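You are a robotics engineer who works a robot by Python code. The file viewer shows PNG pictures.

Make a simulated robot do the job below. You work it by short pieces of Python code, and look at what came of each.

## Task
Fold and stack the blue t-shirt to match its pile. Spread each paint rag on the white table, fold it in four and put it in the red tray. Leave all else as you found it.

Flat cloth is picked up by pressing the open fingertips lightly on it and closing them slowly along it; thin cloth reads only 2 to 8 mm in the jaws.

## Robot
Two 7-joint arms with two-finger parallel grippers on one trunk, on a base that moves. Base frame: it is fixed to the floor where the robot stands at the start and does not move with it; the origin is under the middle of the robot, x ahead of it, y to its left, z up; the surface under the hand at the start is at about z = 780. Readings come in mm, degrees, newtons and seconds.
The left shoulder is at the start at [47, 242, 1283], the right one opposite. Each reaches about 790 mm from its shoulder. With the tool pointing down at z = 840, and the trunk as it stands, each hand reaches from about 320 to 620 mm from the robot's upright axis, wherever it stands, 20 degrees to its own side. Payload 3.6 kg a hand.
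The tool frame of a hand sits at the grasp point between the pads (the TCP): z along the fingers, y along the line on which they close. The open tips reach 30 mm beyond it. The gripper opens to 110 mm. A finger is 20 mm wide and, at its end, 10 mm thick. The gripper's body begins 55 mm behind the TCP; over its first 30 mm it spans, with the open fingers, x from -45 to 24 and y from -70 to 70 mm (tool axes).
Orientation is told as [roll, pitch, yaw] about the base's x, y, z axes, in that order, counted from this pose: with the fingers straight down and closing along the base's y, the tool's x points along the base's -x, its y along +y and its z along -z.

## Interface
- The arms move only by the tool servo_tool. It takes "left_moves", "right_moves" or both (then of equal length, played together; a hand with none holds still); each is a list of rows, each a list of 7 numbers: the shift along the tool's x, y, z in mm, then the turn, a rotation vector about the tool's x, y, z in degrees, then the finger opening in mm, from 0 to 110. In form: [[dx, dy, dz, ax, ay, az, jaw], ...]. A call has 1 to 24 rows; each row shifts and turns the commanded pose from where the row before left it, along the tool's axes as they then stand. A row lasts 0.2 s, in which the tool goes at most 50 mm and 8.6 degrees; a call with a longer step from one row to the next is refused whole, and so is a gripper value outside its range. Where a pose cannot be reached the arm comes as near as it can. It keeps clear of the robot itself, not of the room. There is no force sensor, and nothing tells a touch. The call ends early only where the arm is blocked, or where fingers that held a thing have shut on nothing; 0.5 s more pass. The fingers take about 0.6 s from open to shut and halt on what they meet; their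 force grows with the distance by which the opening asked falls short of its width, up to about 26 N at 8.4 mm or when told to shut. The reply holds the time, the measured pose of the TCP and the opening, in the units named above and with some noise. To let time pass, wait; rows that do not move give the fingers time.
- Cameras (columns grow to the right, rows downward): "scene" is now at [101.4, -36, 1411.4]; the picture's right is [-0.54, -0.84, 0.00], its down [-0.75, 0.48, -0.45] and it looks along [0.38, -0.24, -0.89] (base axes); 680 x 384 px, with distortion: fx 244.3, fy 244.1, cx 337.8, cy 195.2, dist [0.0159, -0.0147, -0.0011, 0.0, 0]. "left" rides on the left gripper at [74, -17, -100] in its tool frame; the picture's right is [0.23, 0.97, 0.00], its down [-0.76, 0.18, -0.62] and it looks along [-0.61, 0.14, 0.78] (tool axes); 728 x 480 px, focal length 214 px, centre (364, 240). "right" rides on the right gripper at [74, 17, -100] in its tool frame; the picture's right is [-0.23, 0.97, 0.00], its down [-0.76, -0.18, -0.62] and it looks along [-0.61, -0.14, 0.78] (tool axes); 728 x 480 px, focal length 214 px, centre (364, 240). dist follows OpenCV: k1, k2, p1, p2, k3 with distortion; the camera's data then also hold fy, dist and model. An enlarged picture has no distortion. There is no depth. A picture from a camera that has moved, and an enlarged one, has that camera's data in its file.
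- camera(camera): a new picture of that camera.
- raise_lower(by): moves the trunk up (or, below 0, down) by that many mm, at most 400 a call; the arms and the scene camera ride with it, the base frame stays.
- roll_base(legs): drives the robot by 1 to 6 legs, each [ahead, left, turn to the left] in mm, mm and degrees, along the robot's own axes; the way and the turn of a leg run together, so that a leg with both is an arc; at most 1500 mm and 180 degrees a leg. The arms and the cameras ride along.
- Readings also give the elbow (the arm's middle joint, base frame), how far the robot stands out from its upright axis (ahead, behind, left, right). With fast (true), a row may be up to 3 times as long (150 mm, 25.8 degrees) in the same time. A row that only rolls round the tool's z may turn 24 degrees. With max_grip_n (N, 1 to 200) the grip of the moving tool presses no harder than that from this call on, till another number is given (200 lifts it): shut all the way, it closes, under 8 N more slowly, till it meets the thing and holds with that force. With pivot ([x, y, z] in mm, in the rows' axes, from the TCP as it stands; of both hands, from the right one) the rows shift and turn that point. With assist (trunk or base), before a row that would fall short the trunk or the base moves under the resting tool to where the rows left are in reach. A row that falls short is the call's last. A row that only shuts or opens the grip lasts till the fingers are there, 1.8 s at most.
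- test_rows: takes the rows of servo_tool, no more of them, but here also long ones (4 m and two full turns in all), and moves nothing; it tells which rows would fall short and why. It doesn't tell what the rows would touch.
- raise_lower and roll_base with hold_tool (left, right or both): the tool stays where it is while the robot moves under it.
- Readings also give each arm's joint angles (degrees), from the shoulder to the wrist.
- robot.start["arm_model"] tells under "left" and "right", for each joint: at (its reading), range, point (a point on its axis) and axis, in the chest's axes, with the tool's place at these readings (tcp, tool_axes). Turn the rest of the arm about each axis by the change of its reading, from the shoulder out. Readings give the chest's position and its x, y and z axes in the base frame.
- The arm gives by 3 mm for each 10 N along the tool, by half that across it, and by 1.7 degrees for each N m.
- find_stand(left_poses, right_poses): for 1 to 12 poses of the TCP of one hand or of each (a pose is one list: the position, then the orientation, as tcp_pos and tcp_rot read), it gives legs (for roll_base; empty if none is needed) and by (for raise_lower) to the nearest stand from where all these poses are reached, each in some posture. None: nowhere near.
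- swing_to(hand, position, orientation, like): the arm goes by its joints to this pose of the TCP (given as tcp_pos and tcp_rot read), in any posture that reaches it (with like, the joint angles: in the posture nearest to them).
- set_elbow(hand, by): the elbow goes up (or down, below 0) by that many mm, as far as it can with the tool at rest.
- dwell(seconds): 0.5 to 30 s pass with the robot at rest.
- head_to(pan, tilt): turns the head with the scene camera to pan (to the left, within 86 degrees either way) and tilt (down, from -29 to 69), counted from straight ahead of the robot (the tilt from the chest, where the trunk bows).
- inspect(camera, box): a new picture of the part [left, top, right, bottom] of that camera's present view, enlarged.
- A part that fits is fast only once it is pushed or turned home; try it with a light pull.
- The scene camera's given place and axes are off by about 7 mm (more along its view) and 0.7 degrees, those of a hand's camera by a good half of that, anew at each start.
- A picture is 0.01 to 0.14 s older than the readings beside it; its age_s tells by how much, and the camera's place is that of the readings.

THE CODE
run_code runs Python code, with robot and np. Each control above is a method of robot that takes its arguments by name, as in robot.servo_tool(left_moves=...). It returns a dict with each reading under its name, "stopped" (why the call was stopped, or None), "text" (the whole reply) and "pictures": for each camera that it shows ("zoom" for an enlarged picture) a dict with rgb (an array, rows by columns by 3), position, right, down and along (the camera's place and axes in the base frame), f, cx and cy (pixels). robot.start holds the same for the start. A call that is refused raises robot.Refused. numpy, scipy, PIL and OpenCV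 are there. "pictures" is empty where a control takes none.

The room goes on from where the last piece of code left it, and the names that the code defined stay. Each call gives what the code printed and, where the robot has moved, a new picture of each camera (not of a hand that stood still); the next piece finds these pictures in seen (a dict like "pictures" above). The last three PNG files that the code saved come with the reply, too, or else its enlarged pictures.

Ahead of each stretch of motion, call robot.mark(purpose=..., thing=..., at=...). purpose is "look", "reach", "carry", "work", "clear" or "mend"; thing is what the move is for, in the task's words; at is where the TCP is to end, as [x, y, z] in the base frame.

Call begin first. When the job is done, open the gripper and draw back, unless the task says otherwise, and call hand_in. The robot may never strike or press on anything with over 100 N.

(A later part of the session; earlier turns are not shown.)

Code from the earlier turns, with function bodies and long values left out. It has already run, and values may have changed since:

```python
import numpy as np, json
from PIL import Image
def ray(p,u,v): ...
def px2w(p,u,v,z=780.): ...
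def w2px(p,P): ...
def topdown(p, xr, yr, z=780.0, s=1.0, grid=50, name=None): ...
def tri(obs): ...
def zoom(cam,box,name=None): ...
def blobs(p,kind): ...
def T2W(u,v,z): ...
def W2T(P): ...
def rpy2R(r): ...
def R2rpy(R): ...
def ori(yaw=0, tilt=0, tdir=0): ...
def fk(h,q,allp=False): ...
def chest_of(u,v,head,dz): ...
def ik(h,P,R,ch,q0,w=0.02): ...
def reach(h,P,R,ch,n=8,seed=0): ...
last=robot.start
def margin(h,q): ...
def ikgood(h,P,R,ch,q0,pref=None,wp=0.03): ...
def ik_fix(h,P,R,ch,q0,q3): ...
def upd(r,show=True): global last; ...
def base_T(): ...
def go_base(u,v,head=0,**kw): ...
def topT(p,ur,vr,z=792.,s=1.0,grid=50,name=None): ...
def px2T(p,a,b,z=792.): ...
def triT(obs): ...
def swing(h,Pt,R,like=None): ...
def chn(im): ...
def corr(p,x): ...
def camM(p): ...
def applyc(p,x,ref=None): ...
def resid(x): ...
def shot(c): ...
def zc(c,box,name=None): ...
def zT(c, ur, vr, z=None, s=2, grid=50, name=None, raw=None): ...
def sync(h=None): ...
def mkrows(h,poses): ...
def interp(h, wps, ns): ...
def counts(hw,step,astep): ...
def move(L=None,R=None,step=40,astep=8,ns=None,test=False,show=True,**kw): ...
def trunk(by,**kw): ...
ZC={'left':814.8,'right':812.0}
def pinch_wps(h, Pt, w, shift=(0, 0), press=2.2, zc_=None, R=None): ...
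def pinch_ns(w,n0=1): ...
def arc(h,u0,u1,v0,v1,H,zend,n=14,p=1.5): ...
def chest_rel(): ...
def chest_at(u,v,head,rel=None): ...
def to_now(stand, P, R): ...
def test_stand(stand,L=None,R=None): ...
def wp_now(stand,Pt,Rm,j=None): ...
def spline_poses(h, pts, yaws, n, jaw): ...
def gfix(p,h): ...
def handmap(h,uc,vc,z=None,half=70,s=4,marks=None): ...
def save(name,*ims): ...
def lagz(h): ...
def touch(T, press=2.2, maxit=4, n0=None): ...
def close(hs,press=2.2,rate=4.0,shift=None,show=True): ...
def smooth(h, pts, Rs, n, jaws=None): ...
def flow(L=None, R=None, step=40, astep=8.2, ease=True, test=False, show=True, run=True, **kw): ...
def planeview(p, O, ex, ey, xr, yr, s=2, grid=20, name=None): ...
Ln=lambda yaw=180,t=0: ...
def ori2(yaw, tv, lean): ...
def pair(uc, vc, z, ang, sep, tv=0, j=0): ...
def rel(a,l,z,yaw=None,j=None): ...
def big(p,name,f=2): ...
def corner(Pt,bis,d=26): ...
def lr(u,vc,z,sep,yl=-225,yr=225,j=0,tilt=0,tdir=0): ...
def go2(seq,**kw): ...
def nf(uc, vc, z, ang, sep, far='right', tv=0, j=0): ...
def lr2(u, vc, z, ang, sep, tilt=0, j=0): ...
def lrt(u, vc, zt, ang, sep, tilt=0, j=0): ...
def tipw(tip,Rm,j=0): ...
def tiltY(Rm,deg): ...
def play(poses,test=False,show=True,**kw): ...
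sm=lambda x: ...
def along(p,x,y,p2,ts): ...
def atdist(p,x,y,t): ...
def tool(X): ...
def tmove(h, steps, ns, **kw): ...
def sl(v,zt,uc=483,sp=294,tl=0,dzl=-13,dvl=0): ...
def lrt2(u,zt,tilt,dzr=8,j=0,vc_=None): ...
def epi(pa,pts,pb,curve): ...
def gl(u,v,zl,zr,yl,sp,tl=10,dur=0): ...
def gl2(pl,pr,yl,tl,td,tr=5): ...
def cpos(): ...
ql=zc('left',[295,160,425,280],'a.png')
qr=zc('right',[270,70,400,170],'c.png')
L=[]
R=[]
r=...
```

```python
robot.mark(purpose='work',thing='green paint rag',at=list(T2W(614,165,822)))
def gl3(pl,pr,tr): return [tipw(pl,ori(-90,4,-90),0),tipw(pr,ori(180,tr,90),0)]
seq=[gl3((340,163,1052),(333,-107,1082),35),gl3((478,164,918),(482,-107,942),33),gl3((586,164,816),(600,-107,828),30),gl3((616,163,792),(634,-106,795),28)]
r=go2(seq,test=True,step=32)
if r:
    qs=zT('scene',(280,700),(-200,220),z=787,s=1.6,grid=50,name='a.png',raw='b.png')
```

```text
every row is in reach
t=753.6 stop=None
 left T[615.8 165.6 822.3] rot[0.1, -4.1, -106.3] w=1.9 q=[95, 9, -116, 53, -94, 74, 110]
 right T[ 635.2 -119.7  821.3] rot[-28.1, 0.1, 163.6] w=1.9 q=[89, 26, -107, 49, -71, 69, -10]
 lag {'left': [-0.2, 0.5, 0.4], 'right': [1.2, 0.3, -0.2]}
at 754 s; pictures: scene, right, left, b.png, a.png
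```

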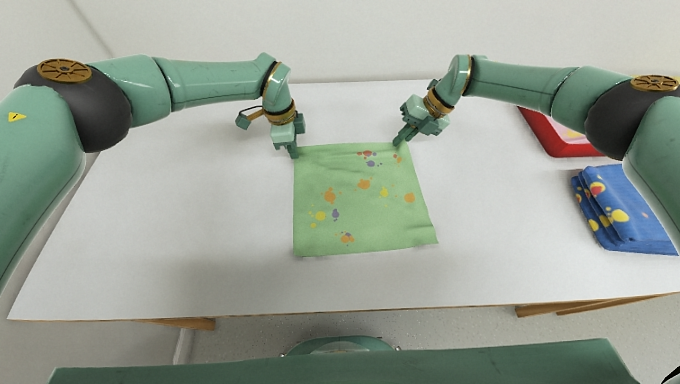

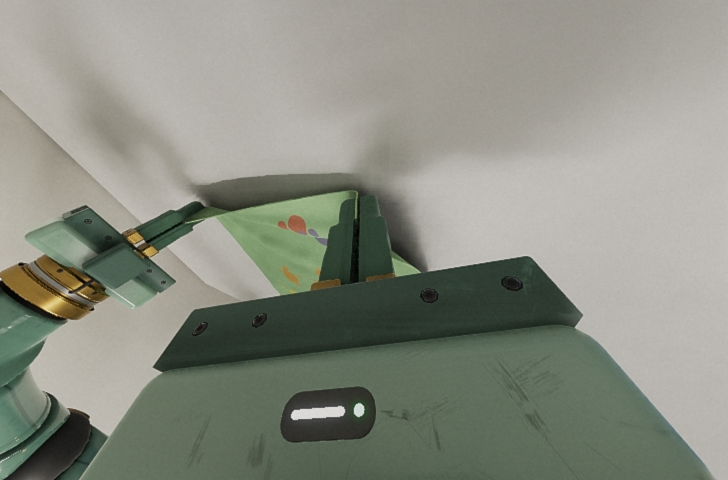

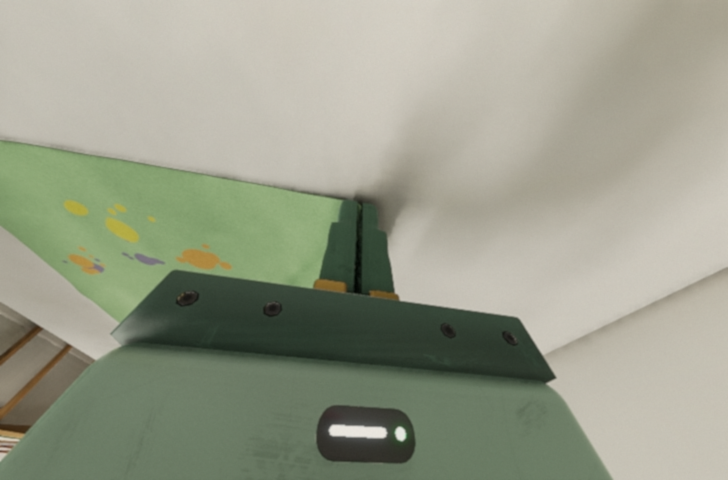

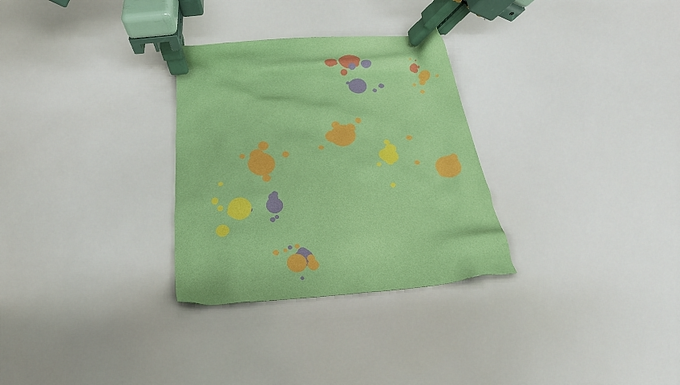

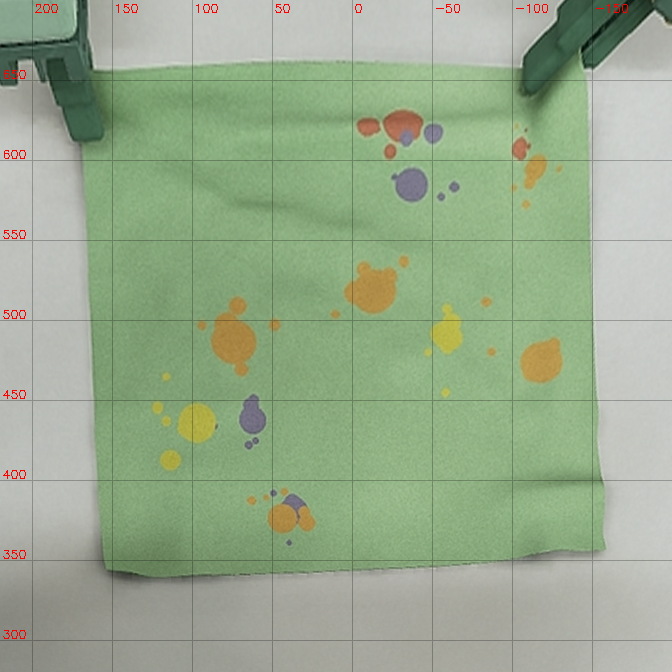

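```python
a=zc('scene',[280,235,340,269],'a.png'); b=zc('scene',[395,215,455,255],'b.png'); c=zc('right',[370,220,470,290],'c.png')
```

```text
at 754 s; pictures: a.png, b.png, c.png
```

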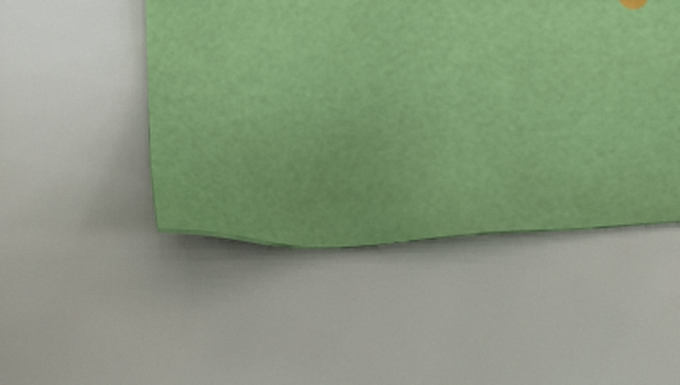

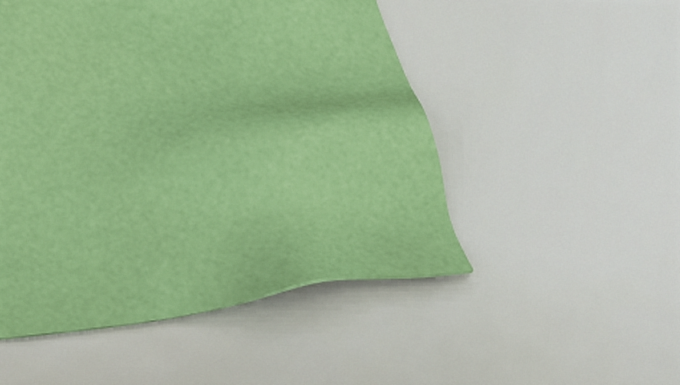

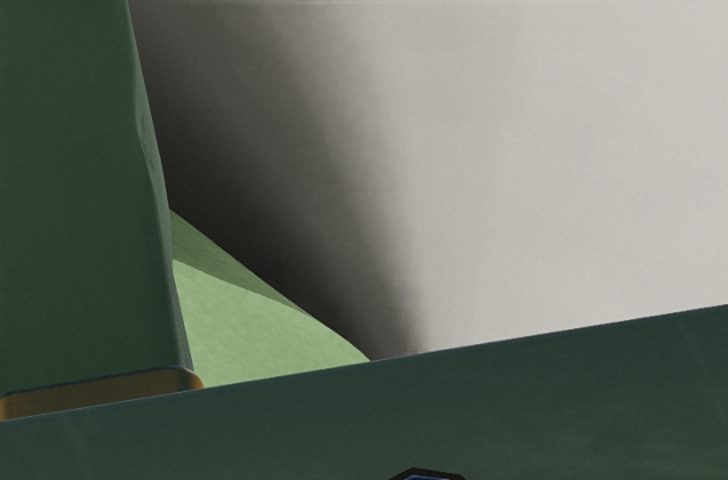

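```python
robot.mark(purpose='clear',thing='green paint rag',at=list(T2W(620,-120,900)))
L=[tipw((620,163,793),ori(-90,4,-90),26),tipw((632,164,800),ori(-90,2,-90),30),tipw((634,166,835),ori(-90),32)]
R=[tipw((634,-109,799),ori(180,26,90),24),tipw((634,-122,806),ori(180,22,90),30),tipw((634,-130,840),ori(180,15,90),32)]
r=move(L,R,ns=[2,1,2],show=False)
robot.mark(purpose='reach',thing='green paint rag',at=list(T2W(640,0,812)))
r=flow(L=[((600,180,900),ori(-105),40),((400,190,930),ori(-165),56)],R=[((625,-135,900),ori(180,5,90),40),((590,-190,930),ori(171),56)],test=True)
go_base(18,42,12); sync()
qs=zT('scene',(290,710),(-200,220),z=785,s=1.6,grid=50,name='a.png',raw='b.png')
```

```text
every row is in reach
t=758.2 stop=None
 left T[400.3 191.2 930.2] rot[0.0, 0.1, 178.6] w=57.0 q=[120, 30, -122, 123, -107, 74, 81]
 right T[ 591.  -190.1  930.2] rot[-0.3, 0.0, 154.7] w=55.5 q=[117, 34, -128, 79, -91, 78, 23]
 lag {'left': [0.3, 1.2, 0.2], 'right': [1.0, -0.1, 0.2]}
t=759.4 stop=None
 left T[377.  244.9 930. ] rot[0.0, 0.1, -169.6] w=57.0 q=[120, 30, -122, 123, -106, 74, 81]
 right T[641.3 -89.  930. ] rot[-0.2, 0.0, 166.5] w=55.5 q=[117, 34, -128, 79, -91, 78, 23]
base [19.9 43.8 12.2] [680.0, 320.0, 450.0, 480.0]
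at 759 s; pictures: scene, right, left, b.png, a.png
```

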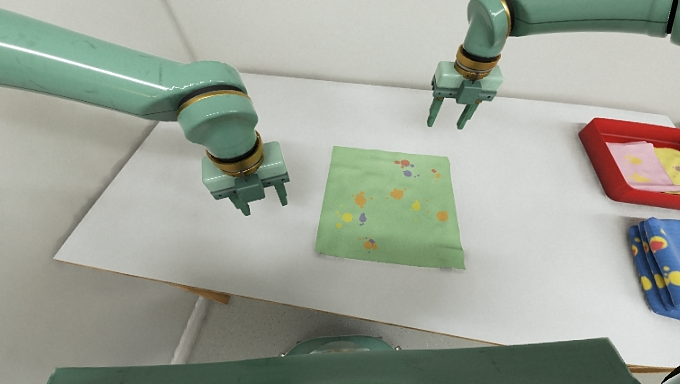

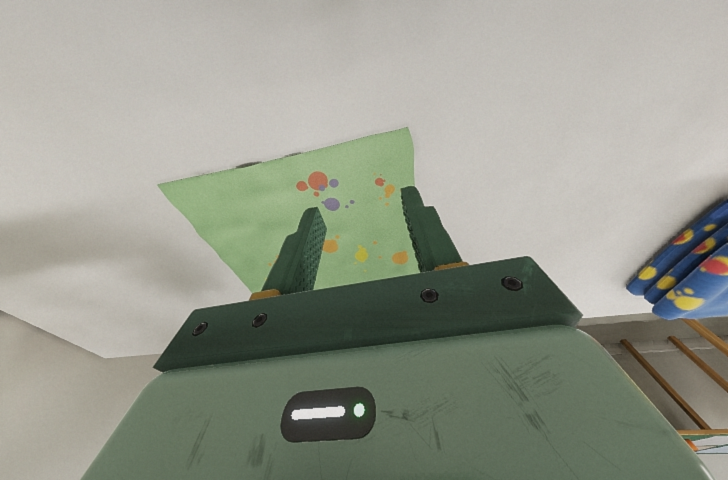

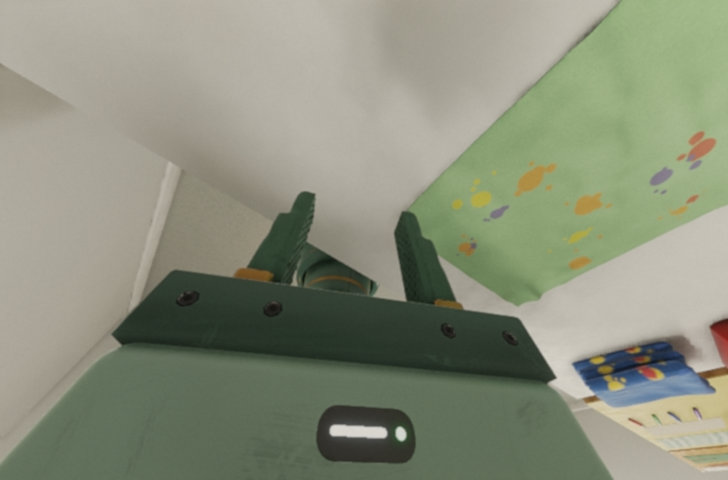

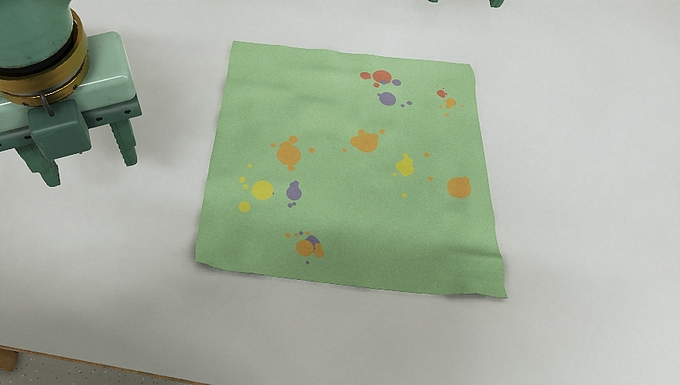

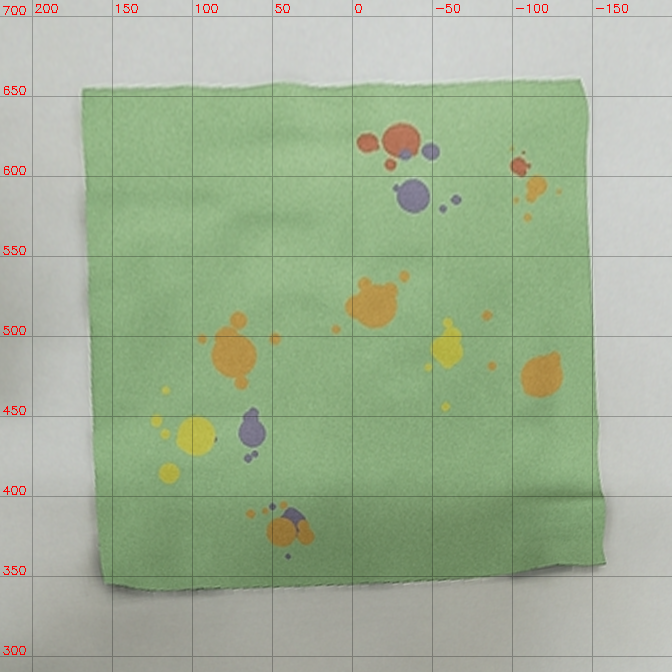

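```python
print(ZC)
robot.mark(purpose='reach',thing='green paint rag',at=list(T2W(643,5,811)))
uc,vc0,ang,sep=501.5,-1.7,2.7,283
w=nf(uc,vc0,850,ang,sep,j=56); w[1]=(w[1][0],tiltY(w[1][1],-0.4),56)
r=flow(L=[((366,60,900),None,56),w[0]],R=[((642,-20,895),None,56),w[1]],test=True)
if r:
    a=handmap('left',w[0][0][0],w[0][0][1],half=70,s=4,marks=[w[0][0][:2]]); b=handmap('right',w[1][0][0],w[1][0][1],half=70,s=4,marks=[w[1][0][:2]])
    Image.fromarray(np.hstack([a,b])).save('a.png'); print(w[0][0],w[1][0])
```

```text
{'left': 814.8, 'right': 812.0}
every row is in reach
t=761.9 stop=None
 left T[359.7  -8.7 852.7] rot[-0.1, -0.2, 166.3] w=57.0 q=[104, -16, -116, 93, -107, 73, 78]
 right T[643.1   4.8 850.2] rot[0.2, 0.0, 166.5] w=55.5 q=[103, 18, -125, 64, -91, 73, 29]
 lag {'left': [-0.5, -0.3, -0.1], 'right': [0.3, -0.2, 0.2]}
(np.float64(360.1570826928812), np.float64(-8.365562775414437), np.float64(852.8)) (np.float64(642.8429173071188), np.float64(4.965562775414437), np.float64(850.0))
at 762 s; pictures: scene, right, left, a.png
```

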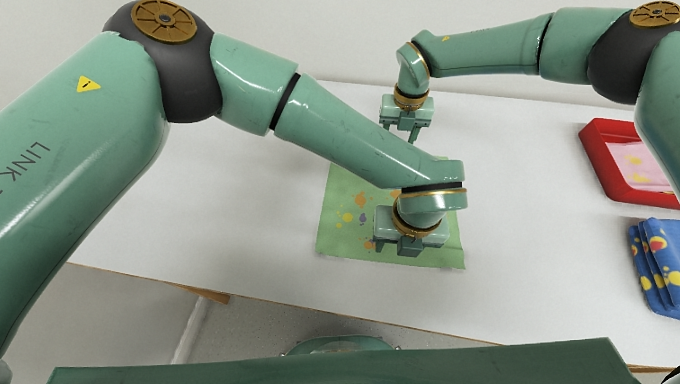

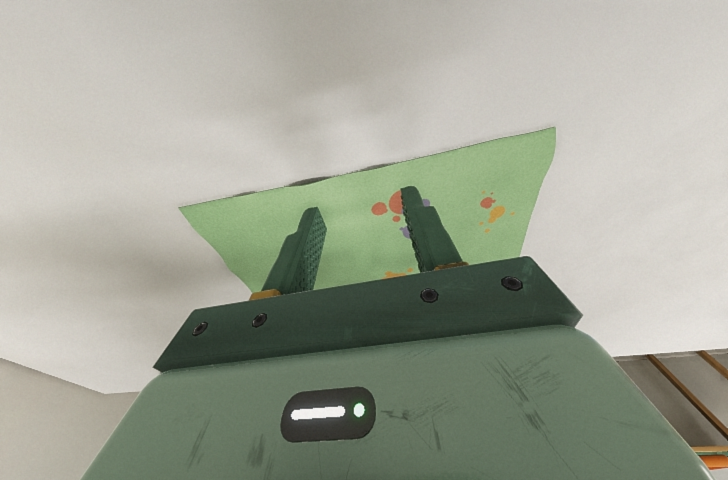

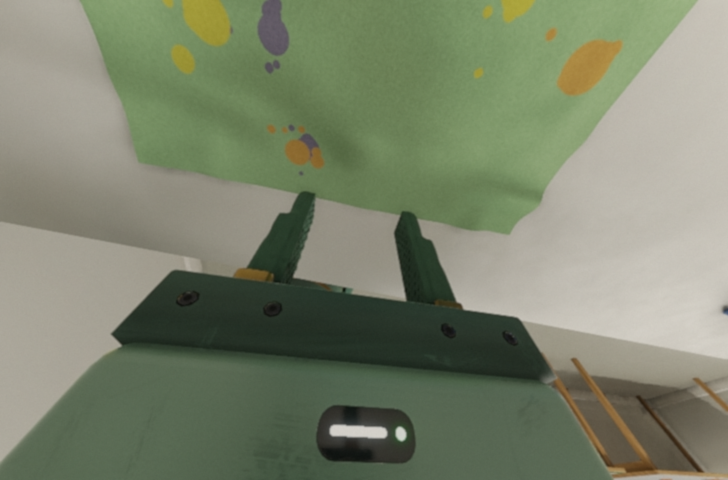

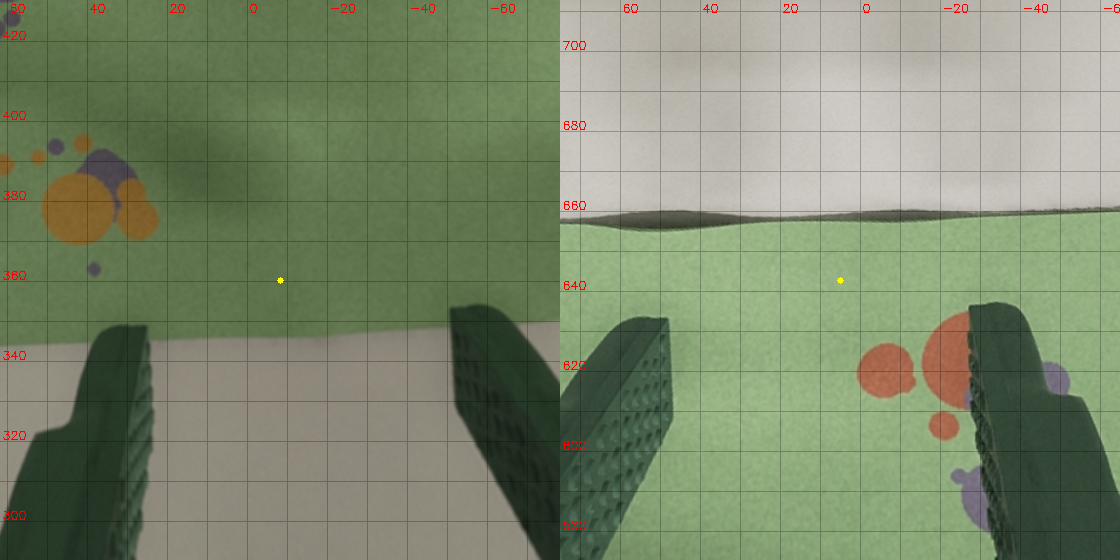

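```python
pr=gfix(shot('right'),'right'); pl=gfix(shot('left'),'left')
a,b=px2T(pr,178,208,783),px2T(pr,555,127,783); print(a,b,(a+b)/2,np.linalg.norm(a-b))
a,b=px2T(pl,139,162,788),px2T(pl,510,234,785); print(a,b,(a+b)/2,np.linalg.norm(a-b))
```

```text
[656.6 170.  783. ] [ 662.9 -141.2  783. ] [659.75  14.4  783.  ] 311.2637627479305
[340.1 154.2 788. ] [ 357.7 -159.3  785. ] [348.9   -2.55 786.5 ] 314.0079776056653
at 762 s; pictures: none, as the robot has not moved
```

```python
print(touch({'left':(360.5,-9,813.8,w[0][1],56),'right':(644.5,6.3,811.0,w[1][1],56)},press=3.0))
r=close(['left','right'],press=3.2)
a=zc('left',[270,120,450,240],'a.png'); b=zc('right',[270,120,450,240],'b.png')
```

```text
z {'left': 813.3, 'right': 810.6} lag {'left': np.float64(2.9), 'right': np.float64(3.0)}
{'left': 813.3, 'right': 810.6}
t=773.7 stop=None
 left T[360.7  -9.  813.3] rot[0.2, 0.0, 166.2] w=9.7 q=[98, -16, -118, 90, -112, 73, 78]
 right T[644.7   6.7 810.6] rot[0.3, 0.2, 166.0] w=2.9 q=[98, 16, -124, 58, -91, 70, 28]
 lag {'left': [0.2, -0.0, 2.3], 'right': [0.2, 0.4, 2.3]}
at 774 s; pictures: scene, right, left, a.png, b.png
```

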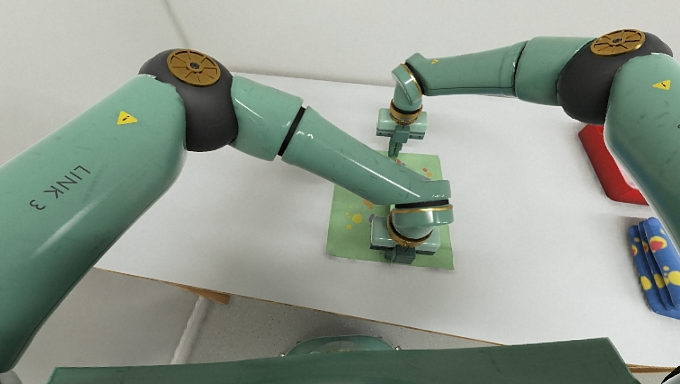

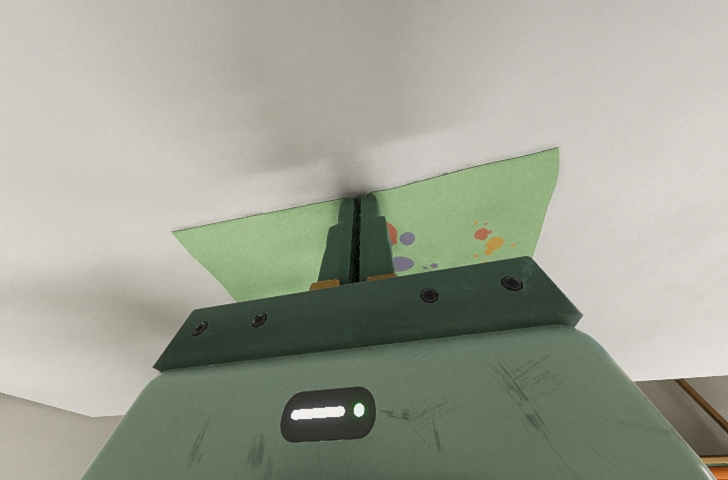

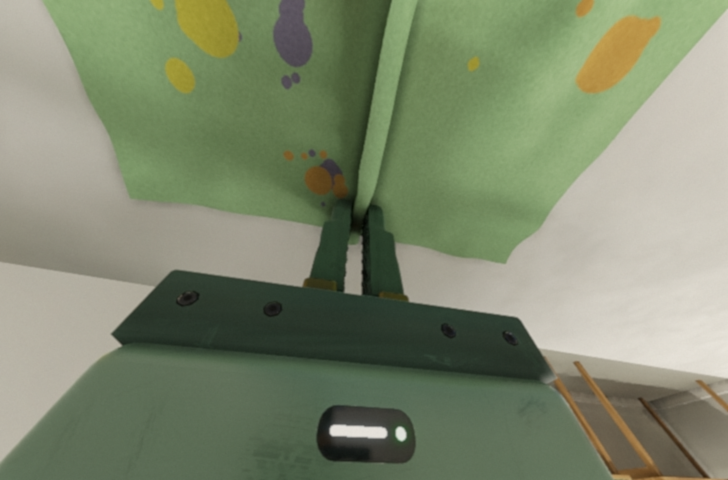

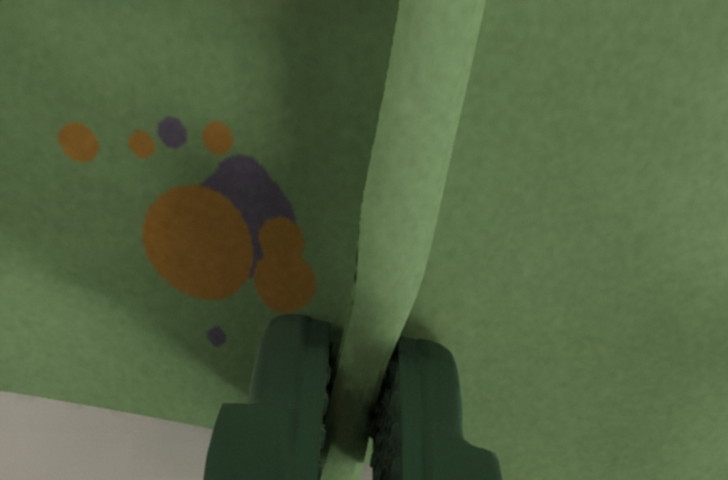

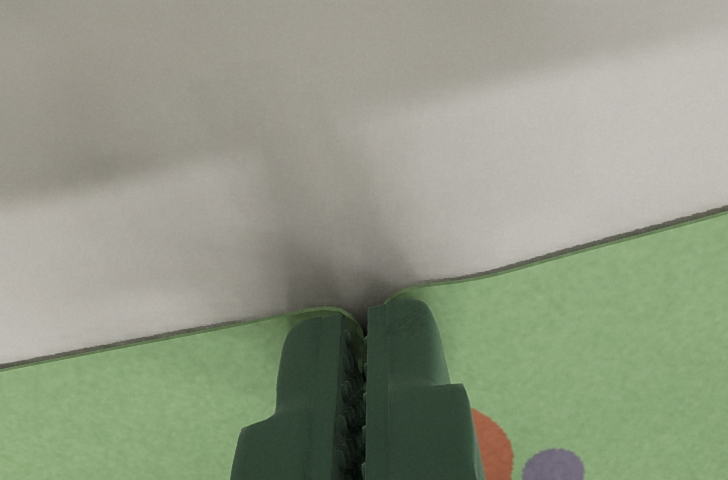

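```python
pr=gfix(shot('right'),'right'); pl=gfix(shot('left'),'left')
a,b=px2T(pr,172,232,783),px2T(pr,559,148,783); print(a,b,(a+b)/2,np.linalg.norm(a-b))
a,b=px2T(pl,131,197,788),px2T(pl,505,264,785); print(a,b,(a+b)/2,np.linalg.norm(a-b))
robot.mark(purpose='work',thing='green paint rag',at=list(T2W(612,10,962)))
w=nf(502.5,-1.3,826,3.0,283.5)
r=move([w[0]],[w[1]],ns=[2])
a=zc('left',[270,120,450,260],'a.png')
```

```text
[657.5 148.8 783. ] [ 664.3 -115.3  783. ] [660.9   16.75 783.  ] 264.18752809320887
[339.3 129.3 788. ] [ 350.  -137.4  785. ] [344.65  -4.05 786.5 ] 266.9314144120171
t=774.6 stop=None
 left T[361.4  -8.2 828.8] rot[0.0, 0.0, 166.2] w=9.7 q=[100, -16, -117, 91, -111, 74, 77]
 right T[644.3   6.  826.4] rot[-0.2, 0.0, 166.4] w=2.9 q=[100, 17, -124, 61, -91, 71, 28]
 lag {'left': [0.5, 0.5, 0.0], 'right': [0.3, -0.1, 0.4]}
at 775 s; pictures: scene, right, left, a.png
```

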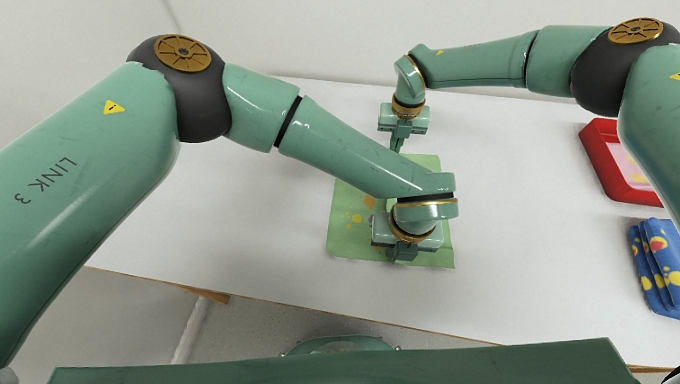

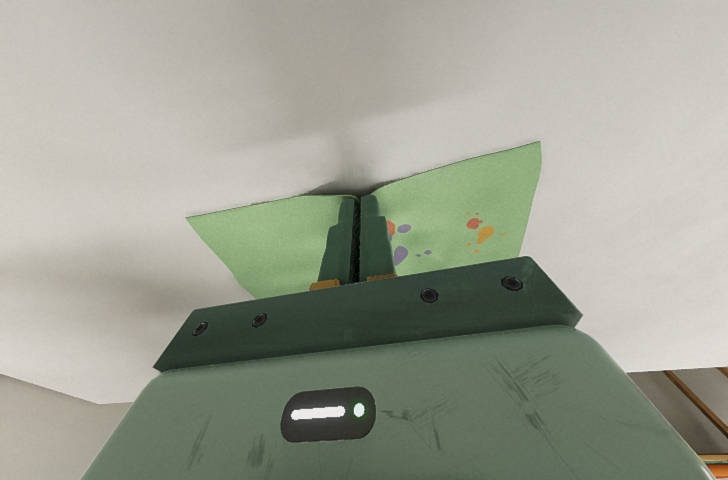

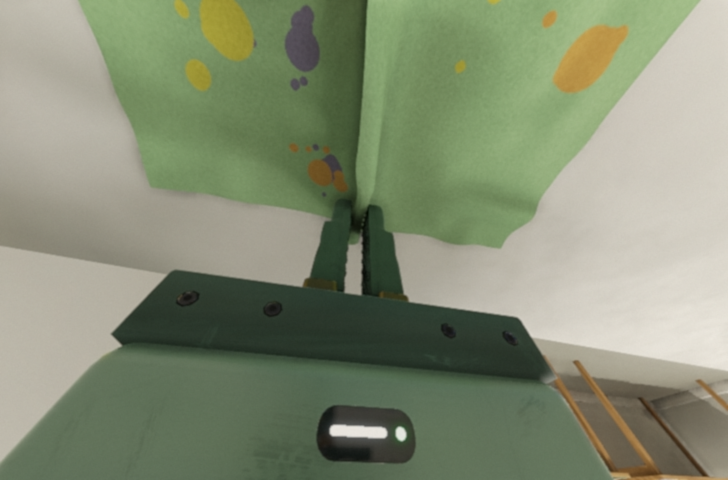

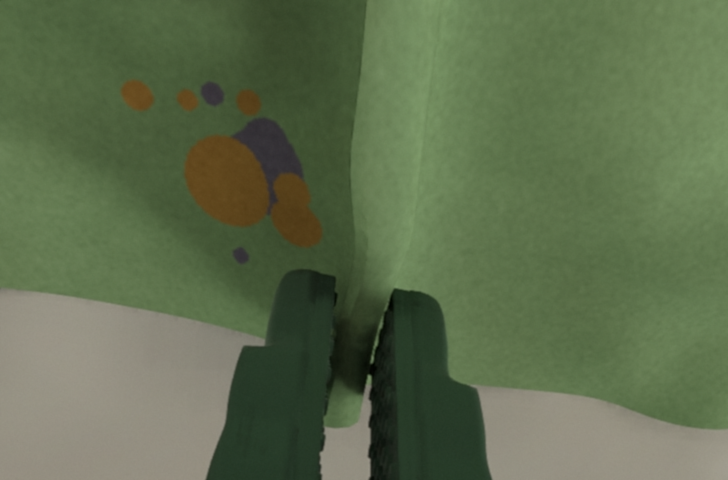

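```python
seq=[nf(492,0,890,2,283.8),nf(472,4,962,0,284)]
r=go2(seq,test=True,step=30)
a=zc('left',[230,60,500,260],'a.png'); b=zc('right',[230,60,500,260],'b.png')
```

```text
every row is in reach
t=776.4 stop=None
 left T[330.3   4.5 965.3] rot[0.1, 0.1, 163.6] w=9.7 q=[116, -10, -102, 106, -103, 85, 76]
 right T[614.1   3.6 962.2] rot[-0.1, -0.2, 163.7] w=2.9 q=[118, 24, -123, 80, -91, 82, 35]
 lag {'left': [0.3, 0.5, 0.5], 'right': [0.1, -0.4, 0.2]}
at 778 s; pictures: scene, right, left, a.png, b.png
```

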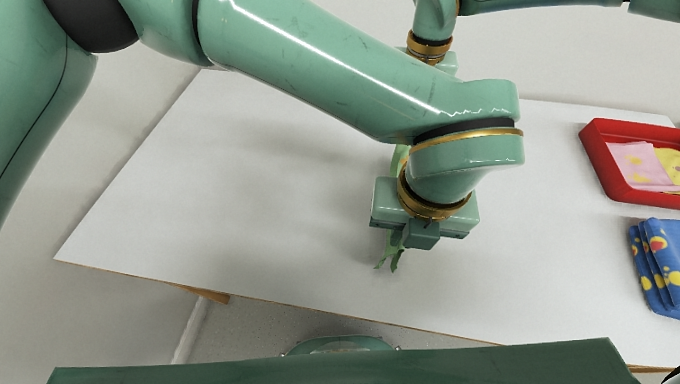

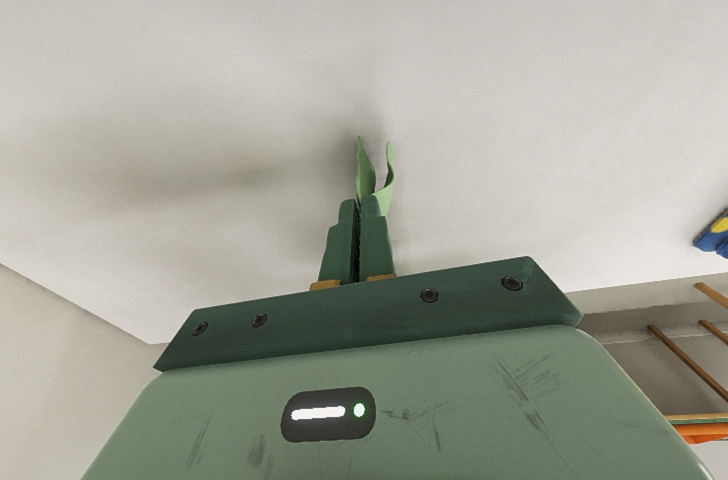

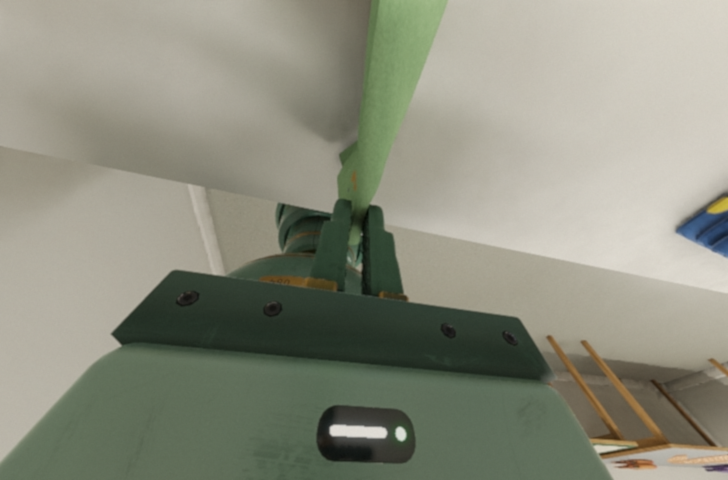

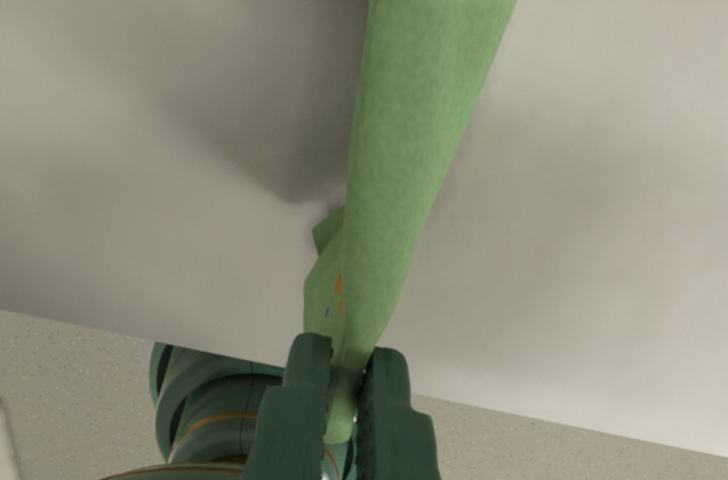

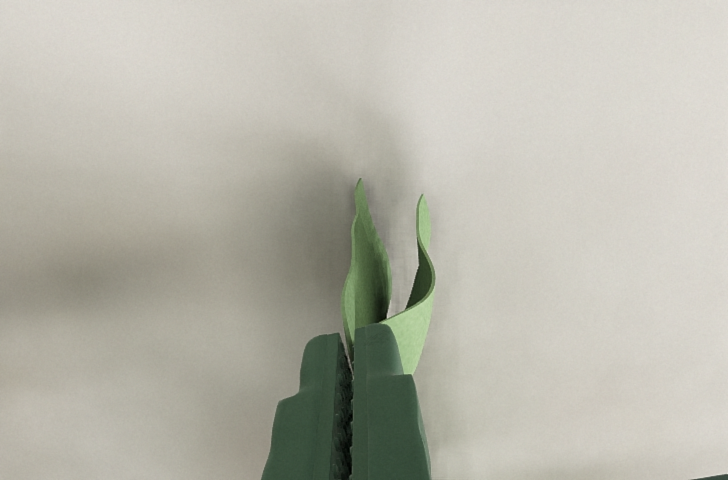

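```python
a=zc('scene',[350,228,440,285],'a.png'); b=zc('left',[320,120,400,190],'b.png')
```

```text
at 779 s; pictures: a.png, b.png
```

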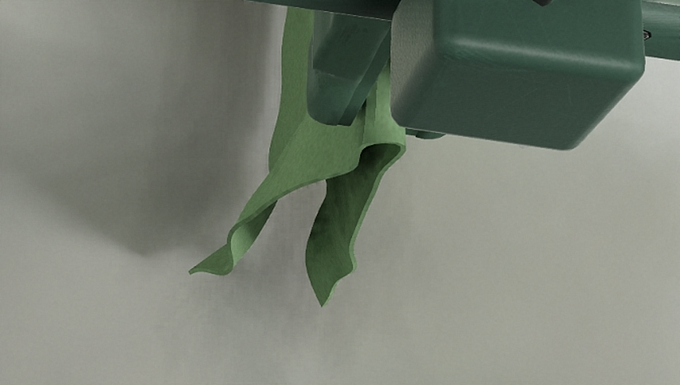

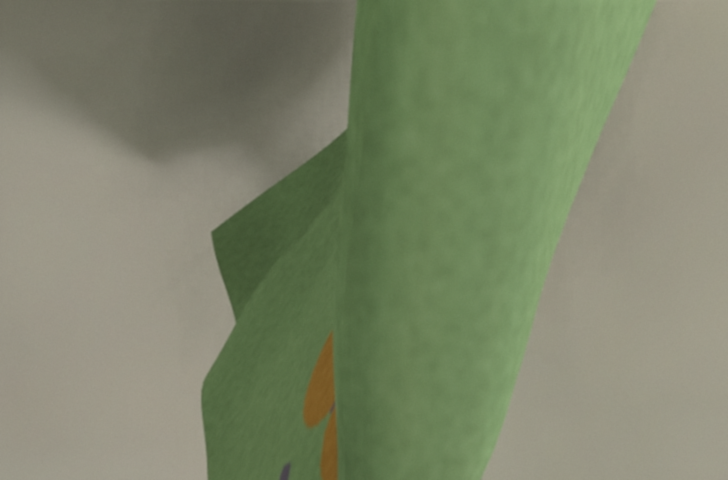

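```python
seq=[nf(471,36,936,0,284),nf(470,95,888,0,284),nf(469,143,838,0,284),nf(468,160,821,0,284)]
r=go2(seq,test=True,step=28)
if r:
    qs=zT('scene',(280,660),(-40,240),z=787,s=1.8,grid=50,name='a.png'); b=zc('right',[330,90,640,300],'b.png'); c=zc('left',[330,60,640,300],'c.png')
```

```text
every row is in reach
t=781.4 stop=None
 left T[325.6 161.  823.6] rot[0.1, 0.1, 163.7] w=9.7 q=[104, 12, -125, 122, -125, 69, 82]
 right T[609.8 160.8 821.6] rot[-0.1, 0.1, 163.5] w=2.9 q=[93, -9, -122, 35, -91, 80, 31]
 lag {'left': [-0.4, 1.0, -0.2], 'right': [-0.2, 0.8, 0.6]}
at 782 s; pictures: scene, right, left, a.png, b.png, c.png
```

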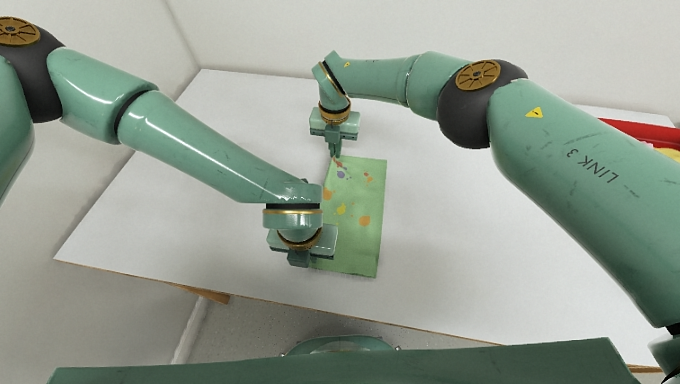

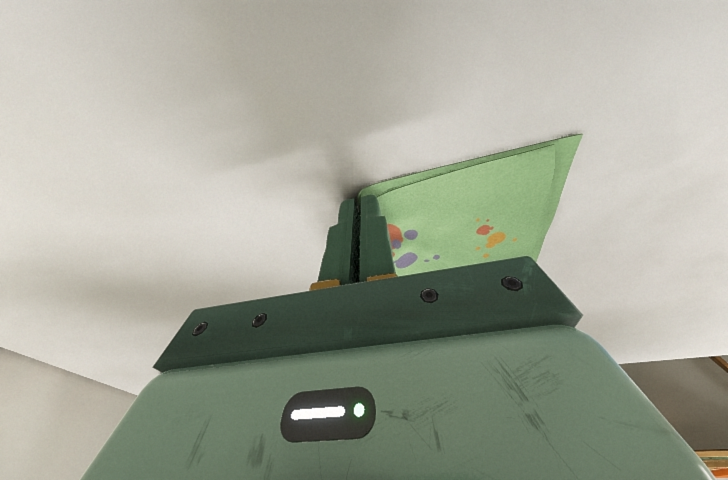

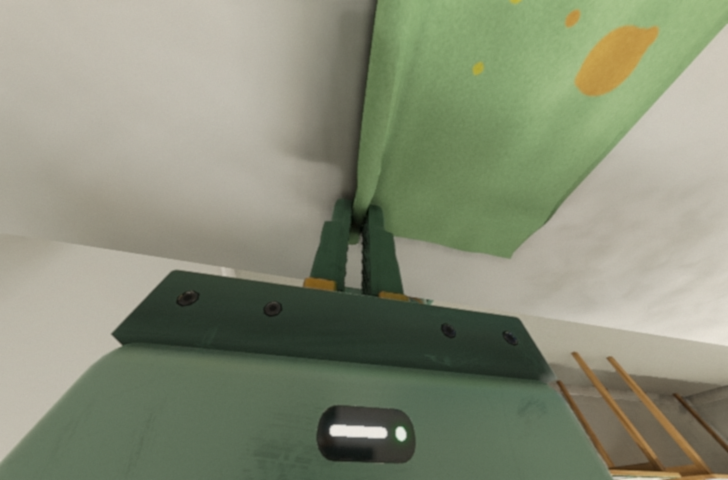

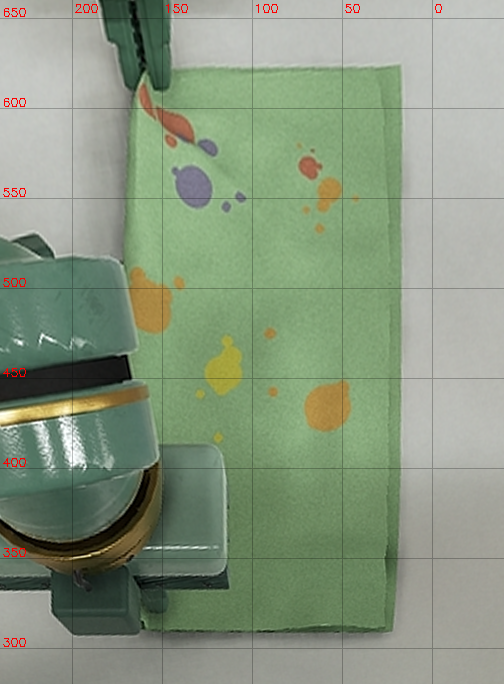

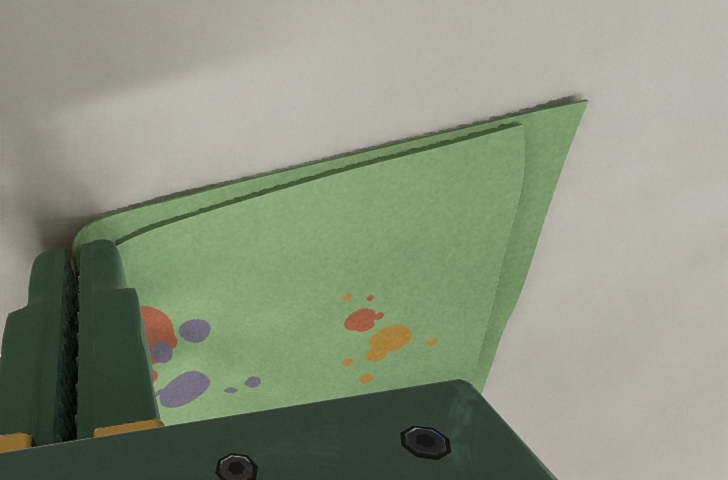

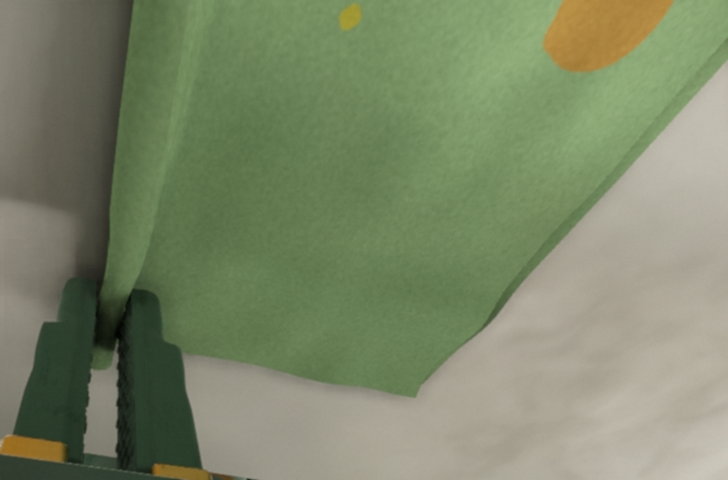

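```python
robot.mark(purpose='clear',thing='green paint rag',at=list(T2W(604,180,850)))
seq=[nf(468,170,821,0,284,j=24),nf(467,183,823,0,283,j=26),nf(464,184,850,0,281,j=28)]
r=move([w[0] for w in seq],[w[1] for w in seq],ns=[2,2,1],test=True)
print(r['text'][:200])
```

```text
every row is in reach
every row is in reach
at 782 s; pictures: scene
```

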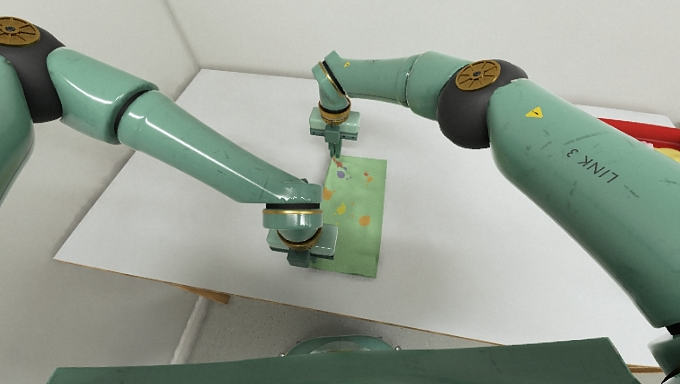

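```python
r=move([w[0] for w in seq],[w[1] for w in seq],ns=[2,2,1],show=False)
robot.mark(purpose='reach',thing='green paint rag',at=list(T2W(477,48,812)))
w=lr2(477,107,862,0,120,j=54)
r=flow(L=[((375,205,880),ori(-140),44),w[0]],R=[((560,85,880),ori(140),44),w[1]],test=True)
if r:
    qs=zT('scene',(280,660),(-40,240),z=789,s=1.8,grid=50,name='a.png')
    a=handmap('left',477,150,half=70,s=4,marks=[w[0][0][:2]]); b=handmap('right',477,60,half=70,s=4,marks=[w[1][0][:2]])
    Image.fromarray(np.hstack([a,b])).save('b.png')
```

```text
every row is in reach
t=786.4 stop=None
 left T[477.3 167.6 864.8] rot[0.0, -0.1, -106.4] w=53.6 q=[100, 13, -111, 91, -113, 82, 133]
 right T[477.   46.8 861.7] rot[0.1, -0.2, 73.6] w=54.0 q=[111, 21, -124, 105, -106, 68, 164]
 lag {'left': [0.3, 0.6, 0.0], 'right': [-0.0, -0.2, -0.3]}
at 786 s; pictures: scene, right, left, a.png, b.png
```

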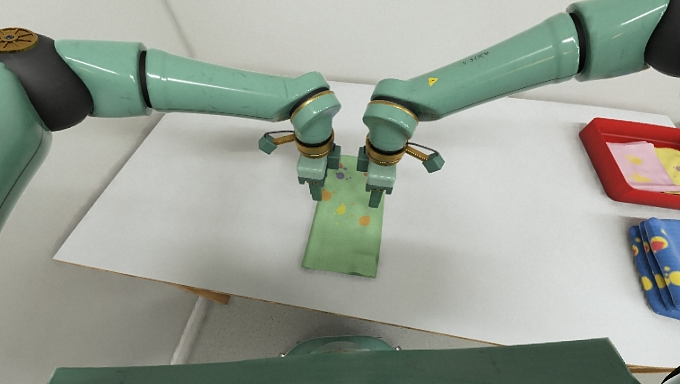

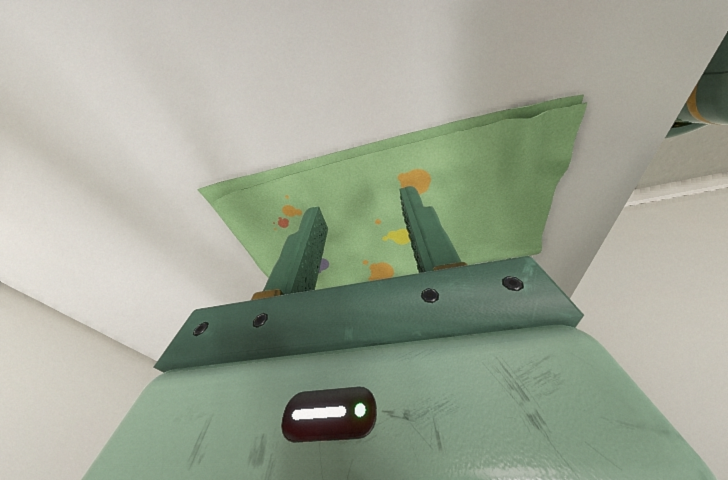

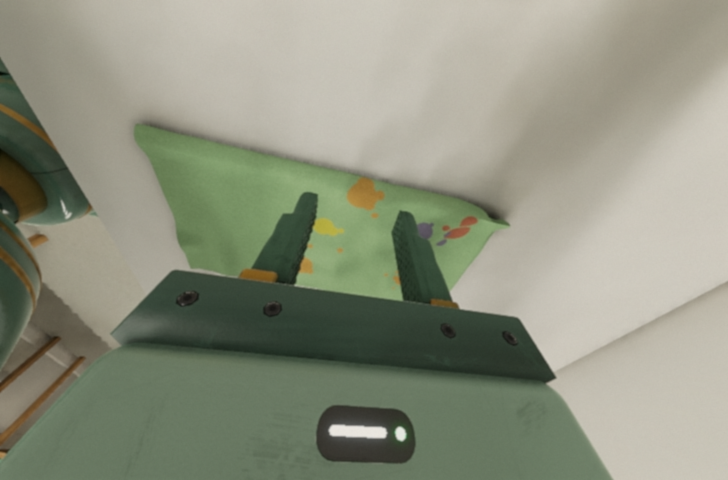

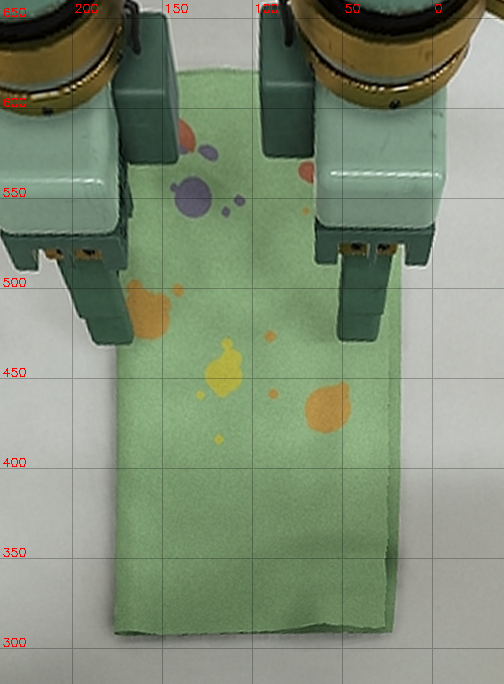

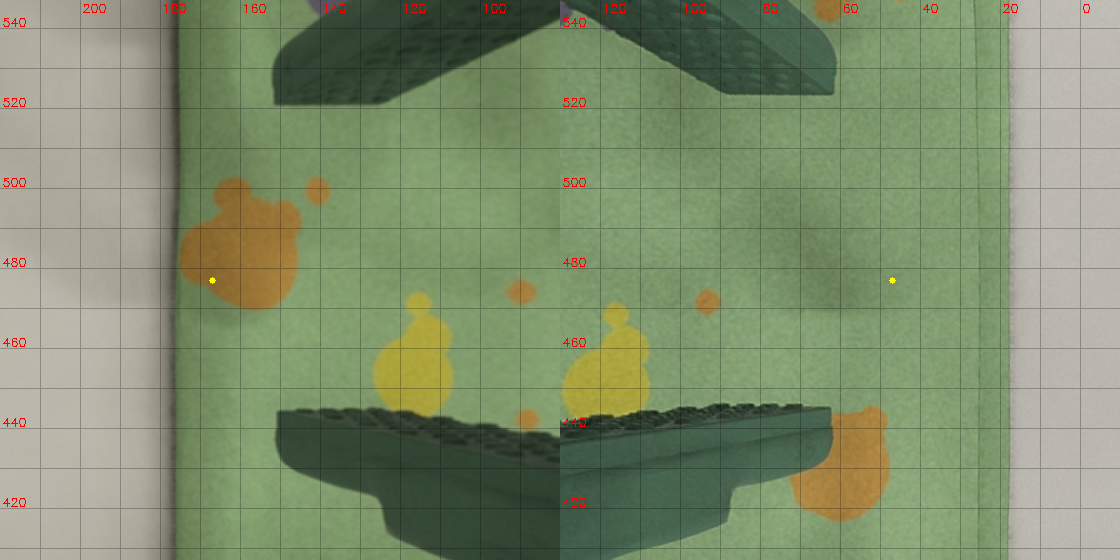

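```python
print(touch({'left':(477,164,814.3,w[0][1],54),'right':(475,46,811.7,w[1][1],54)},press=2.8))
r=close(['left','right'],press=3.0)
a=zc('left',[250,110,470,255],'a.png'); b=zc('right',[250,110,470,255],'b.png')
```

```text
z {'left': 814.1, 'right': 811.1} lag {'left': np.float64(3.0), 'right': np.float64(2.6)}
{'left': 814.1, 'right': 811.1}
t=802.3 stop=None
 left T[476.6 164.  814.2] rot[0.4, -0.2, -106.8] w=4.9 q=[94, 10, -113, 87, -116, 77, 134]
 right T[475.6  46.9 810.9] rot[0.0, 0.1, 73.7] w=10.3 q=[99, 22, -120, 101, -116, 71, 163]
 lag {'left': [-0.4, 0.0, 2.2], 'right': [0.6, 0.9, 1.9]}
at 802 s; pictures: scene, right, left, a.png, b.png
```

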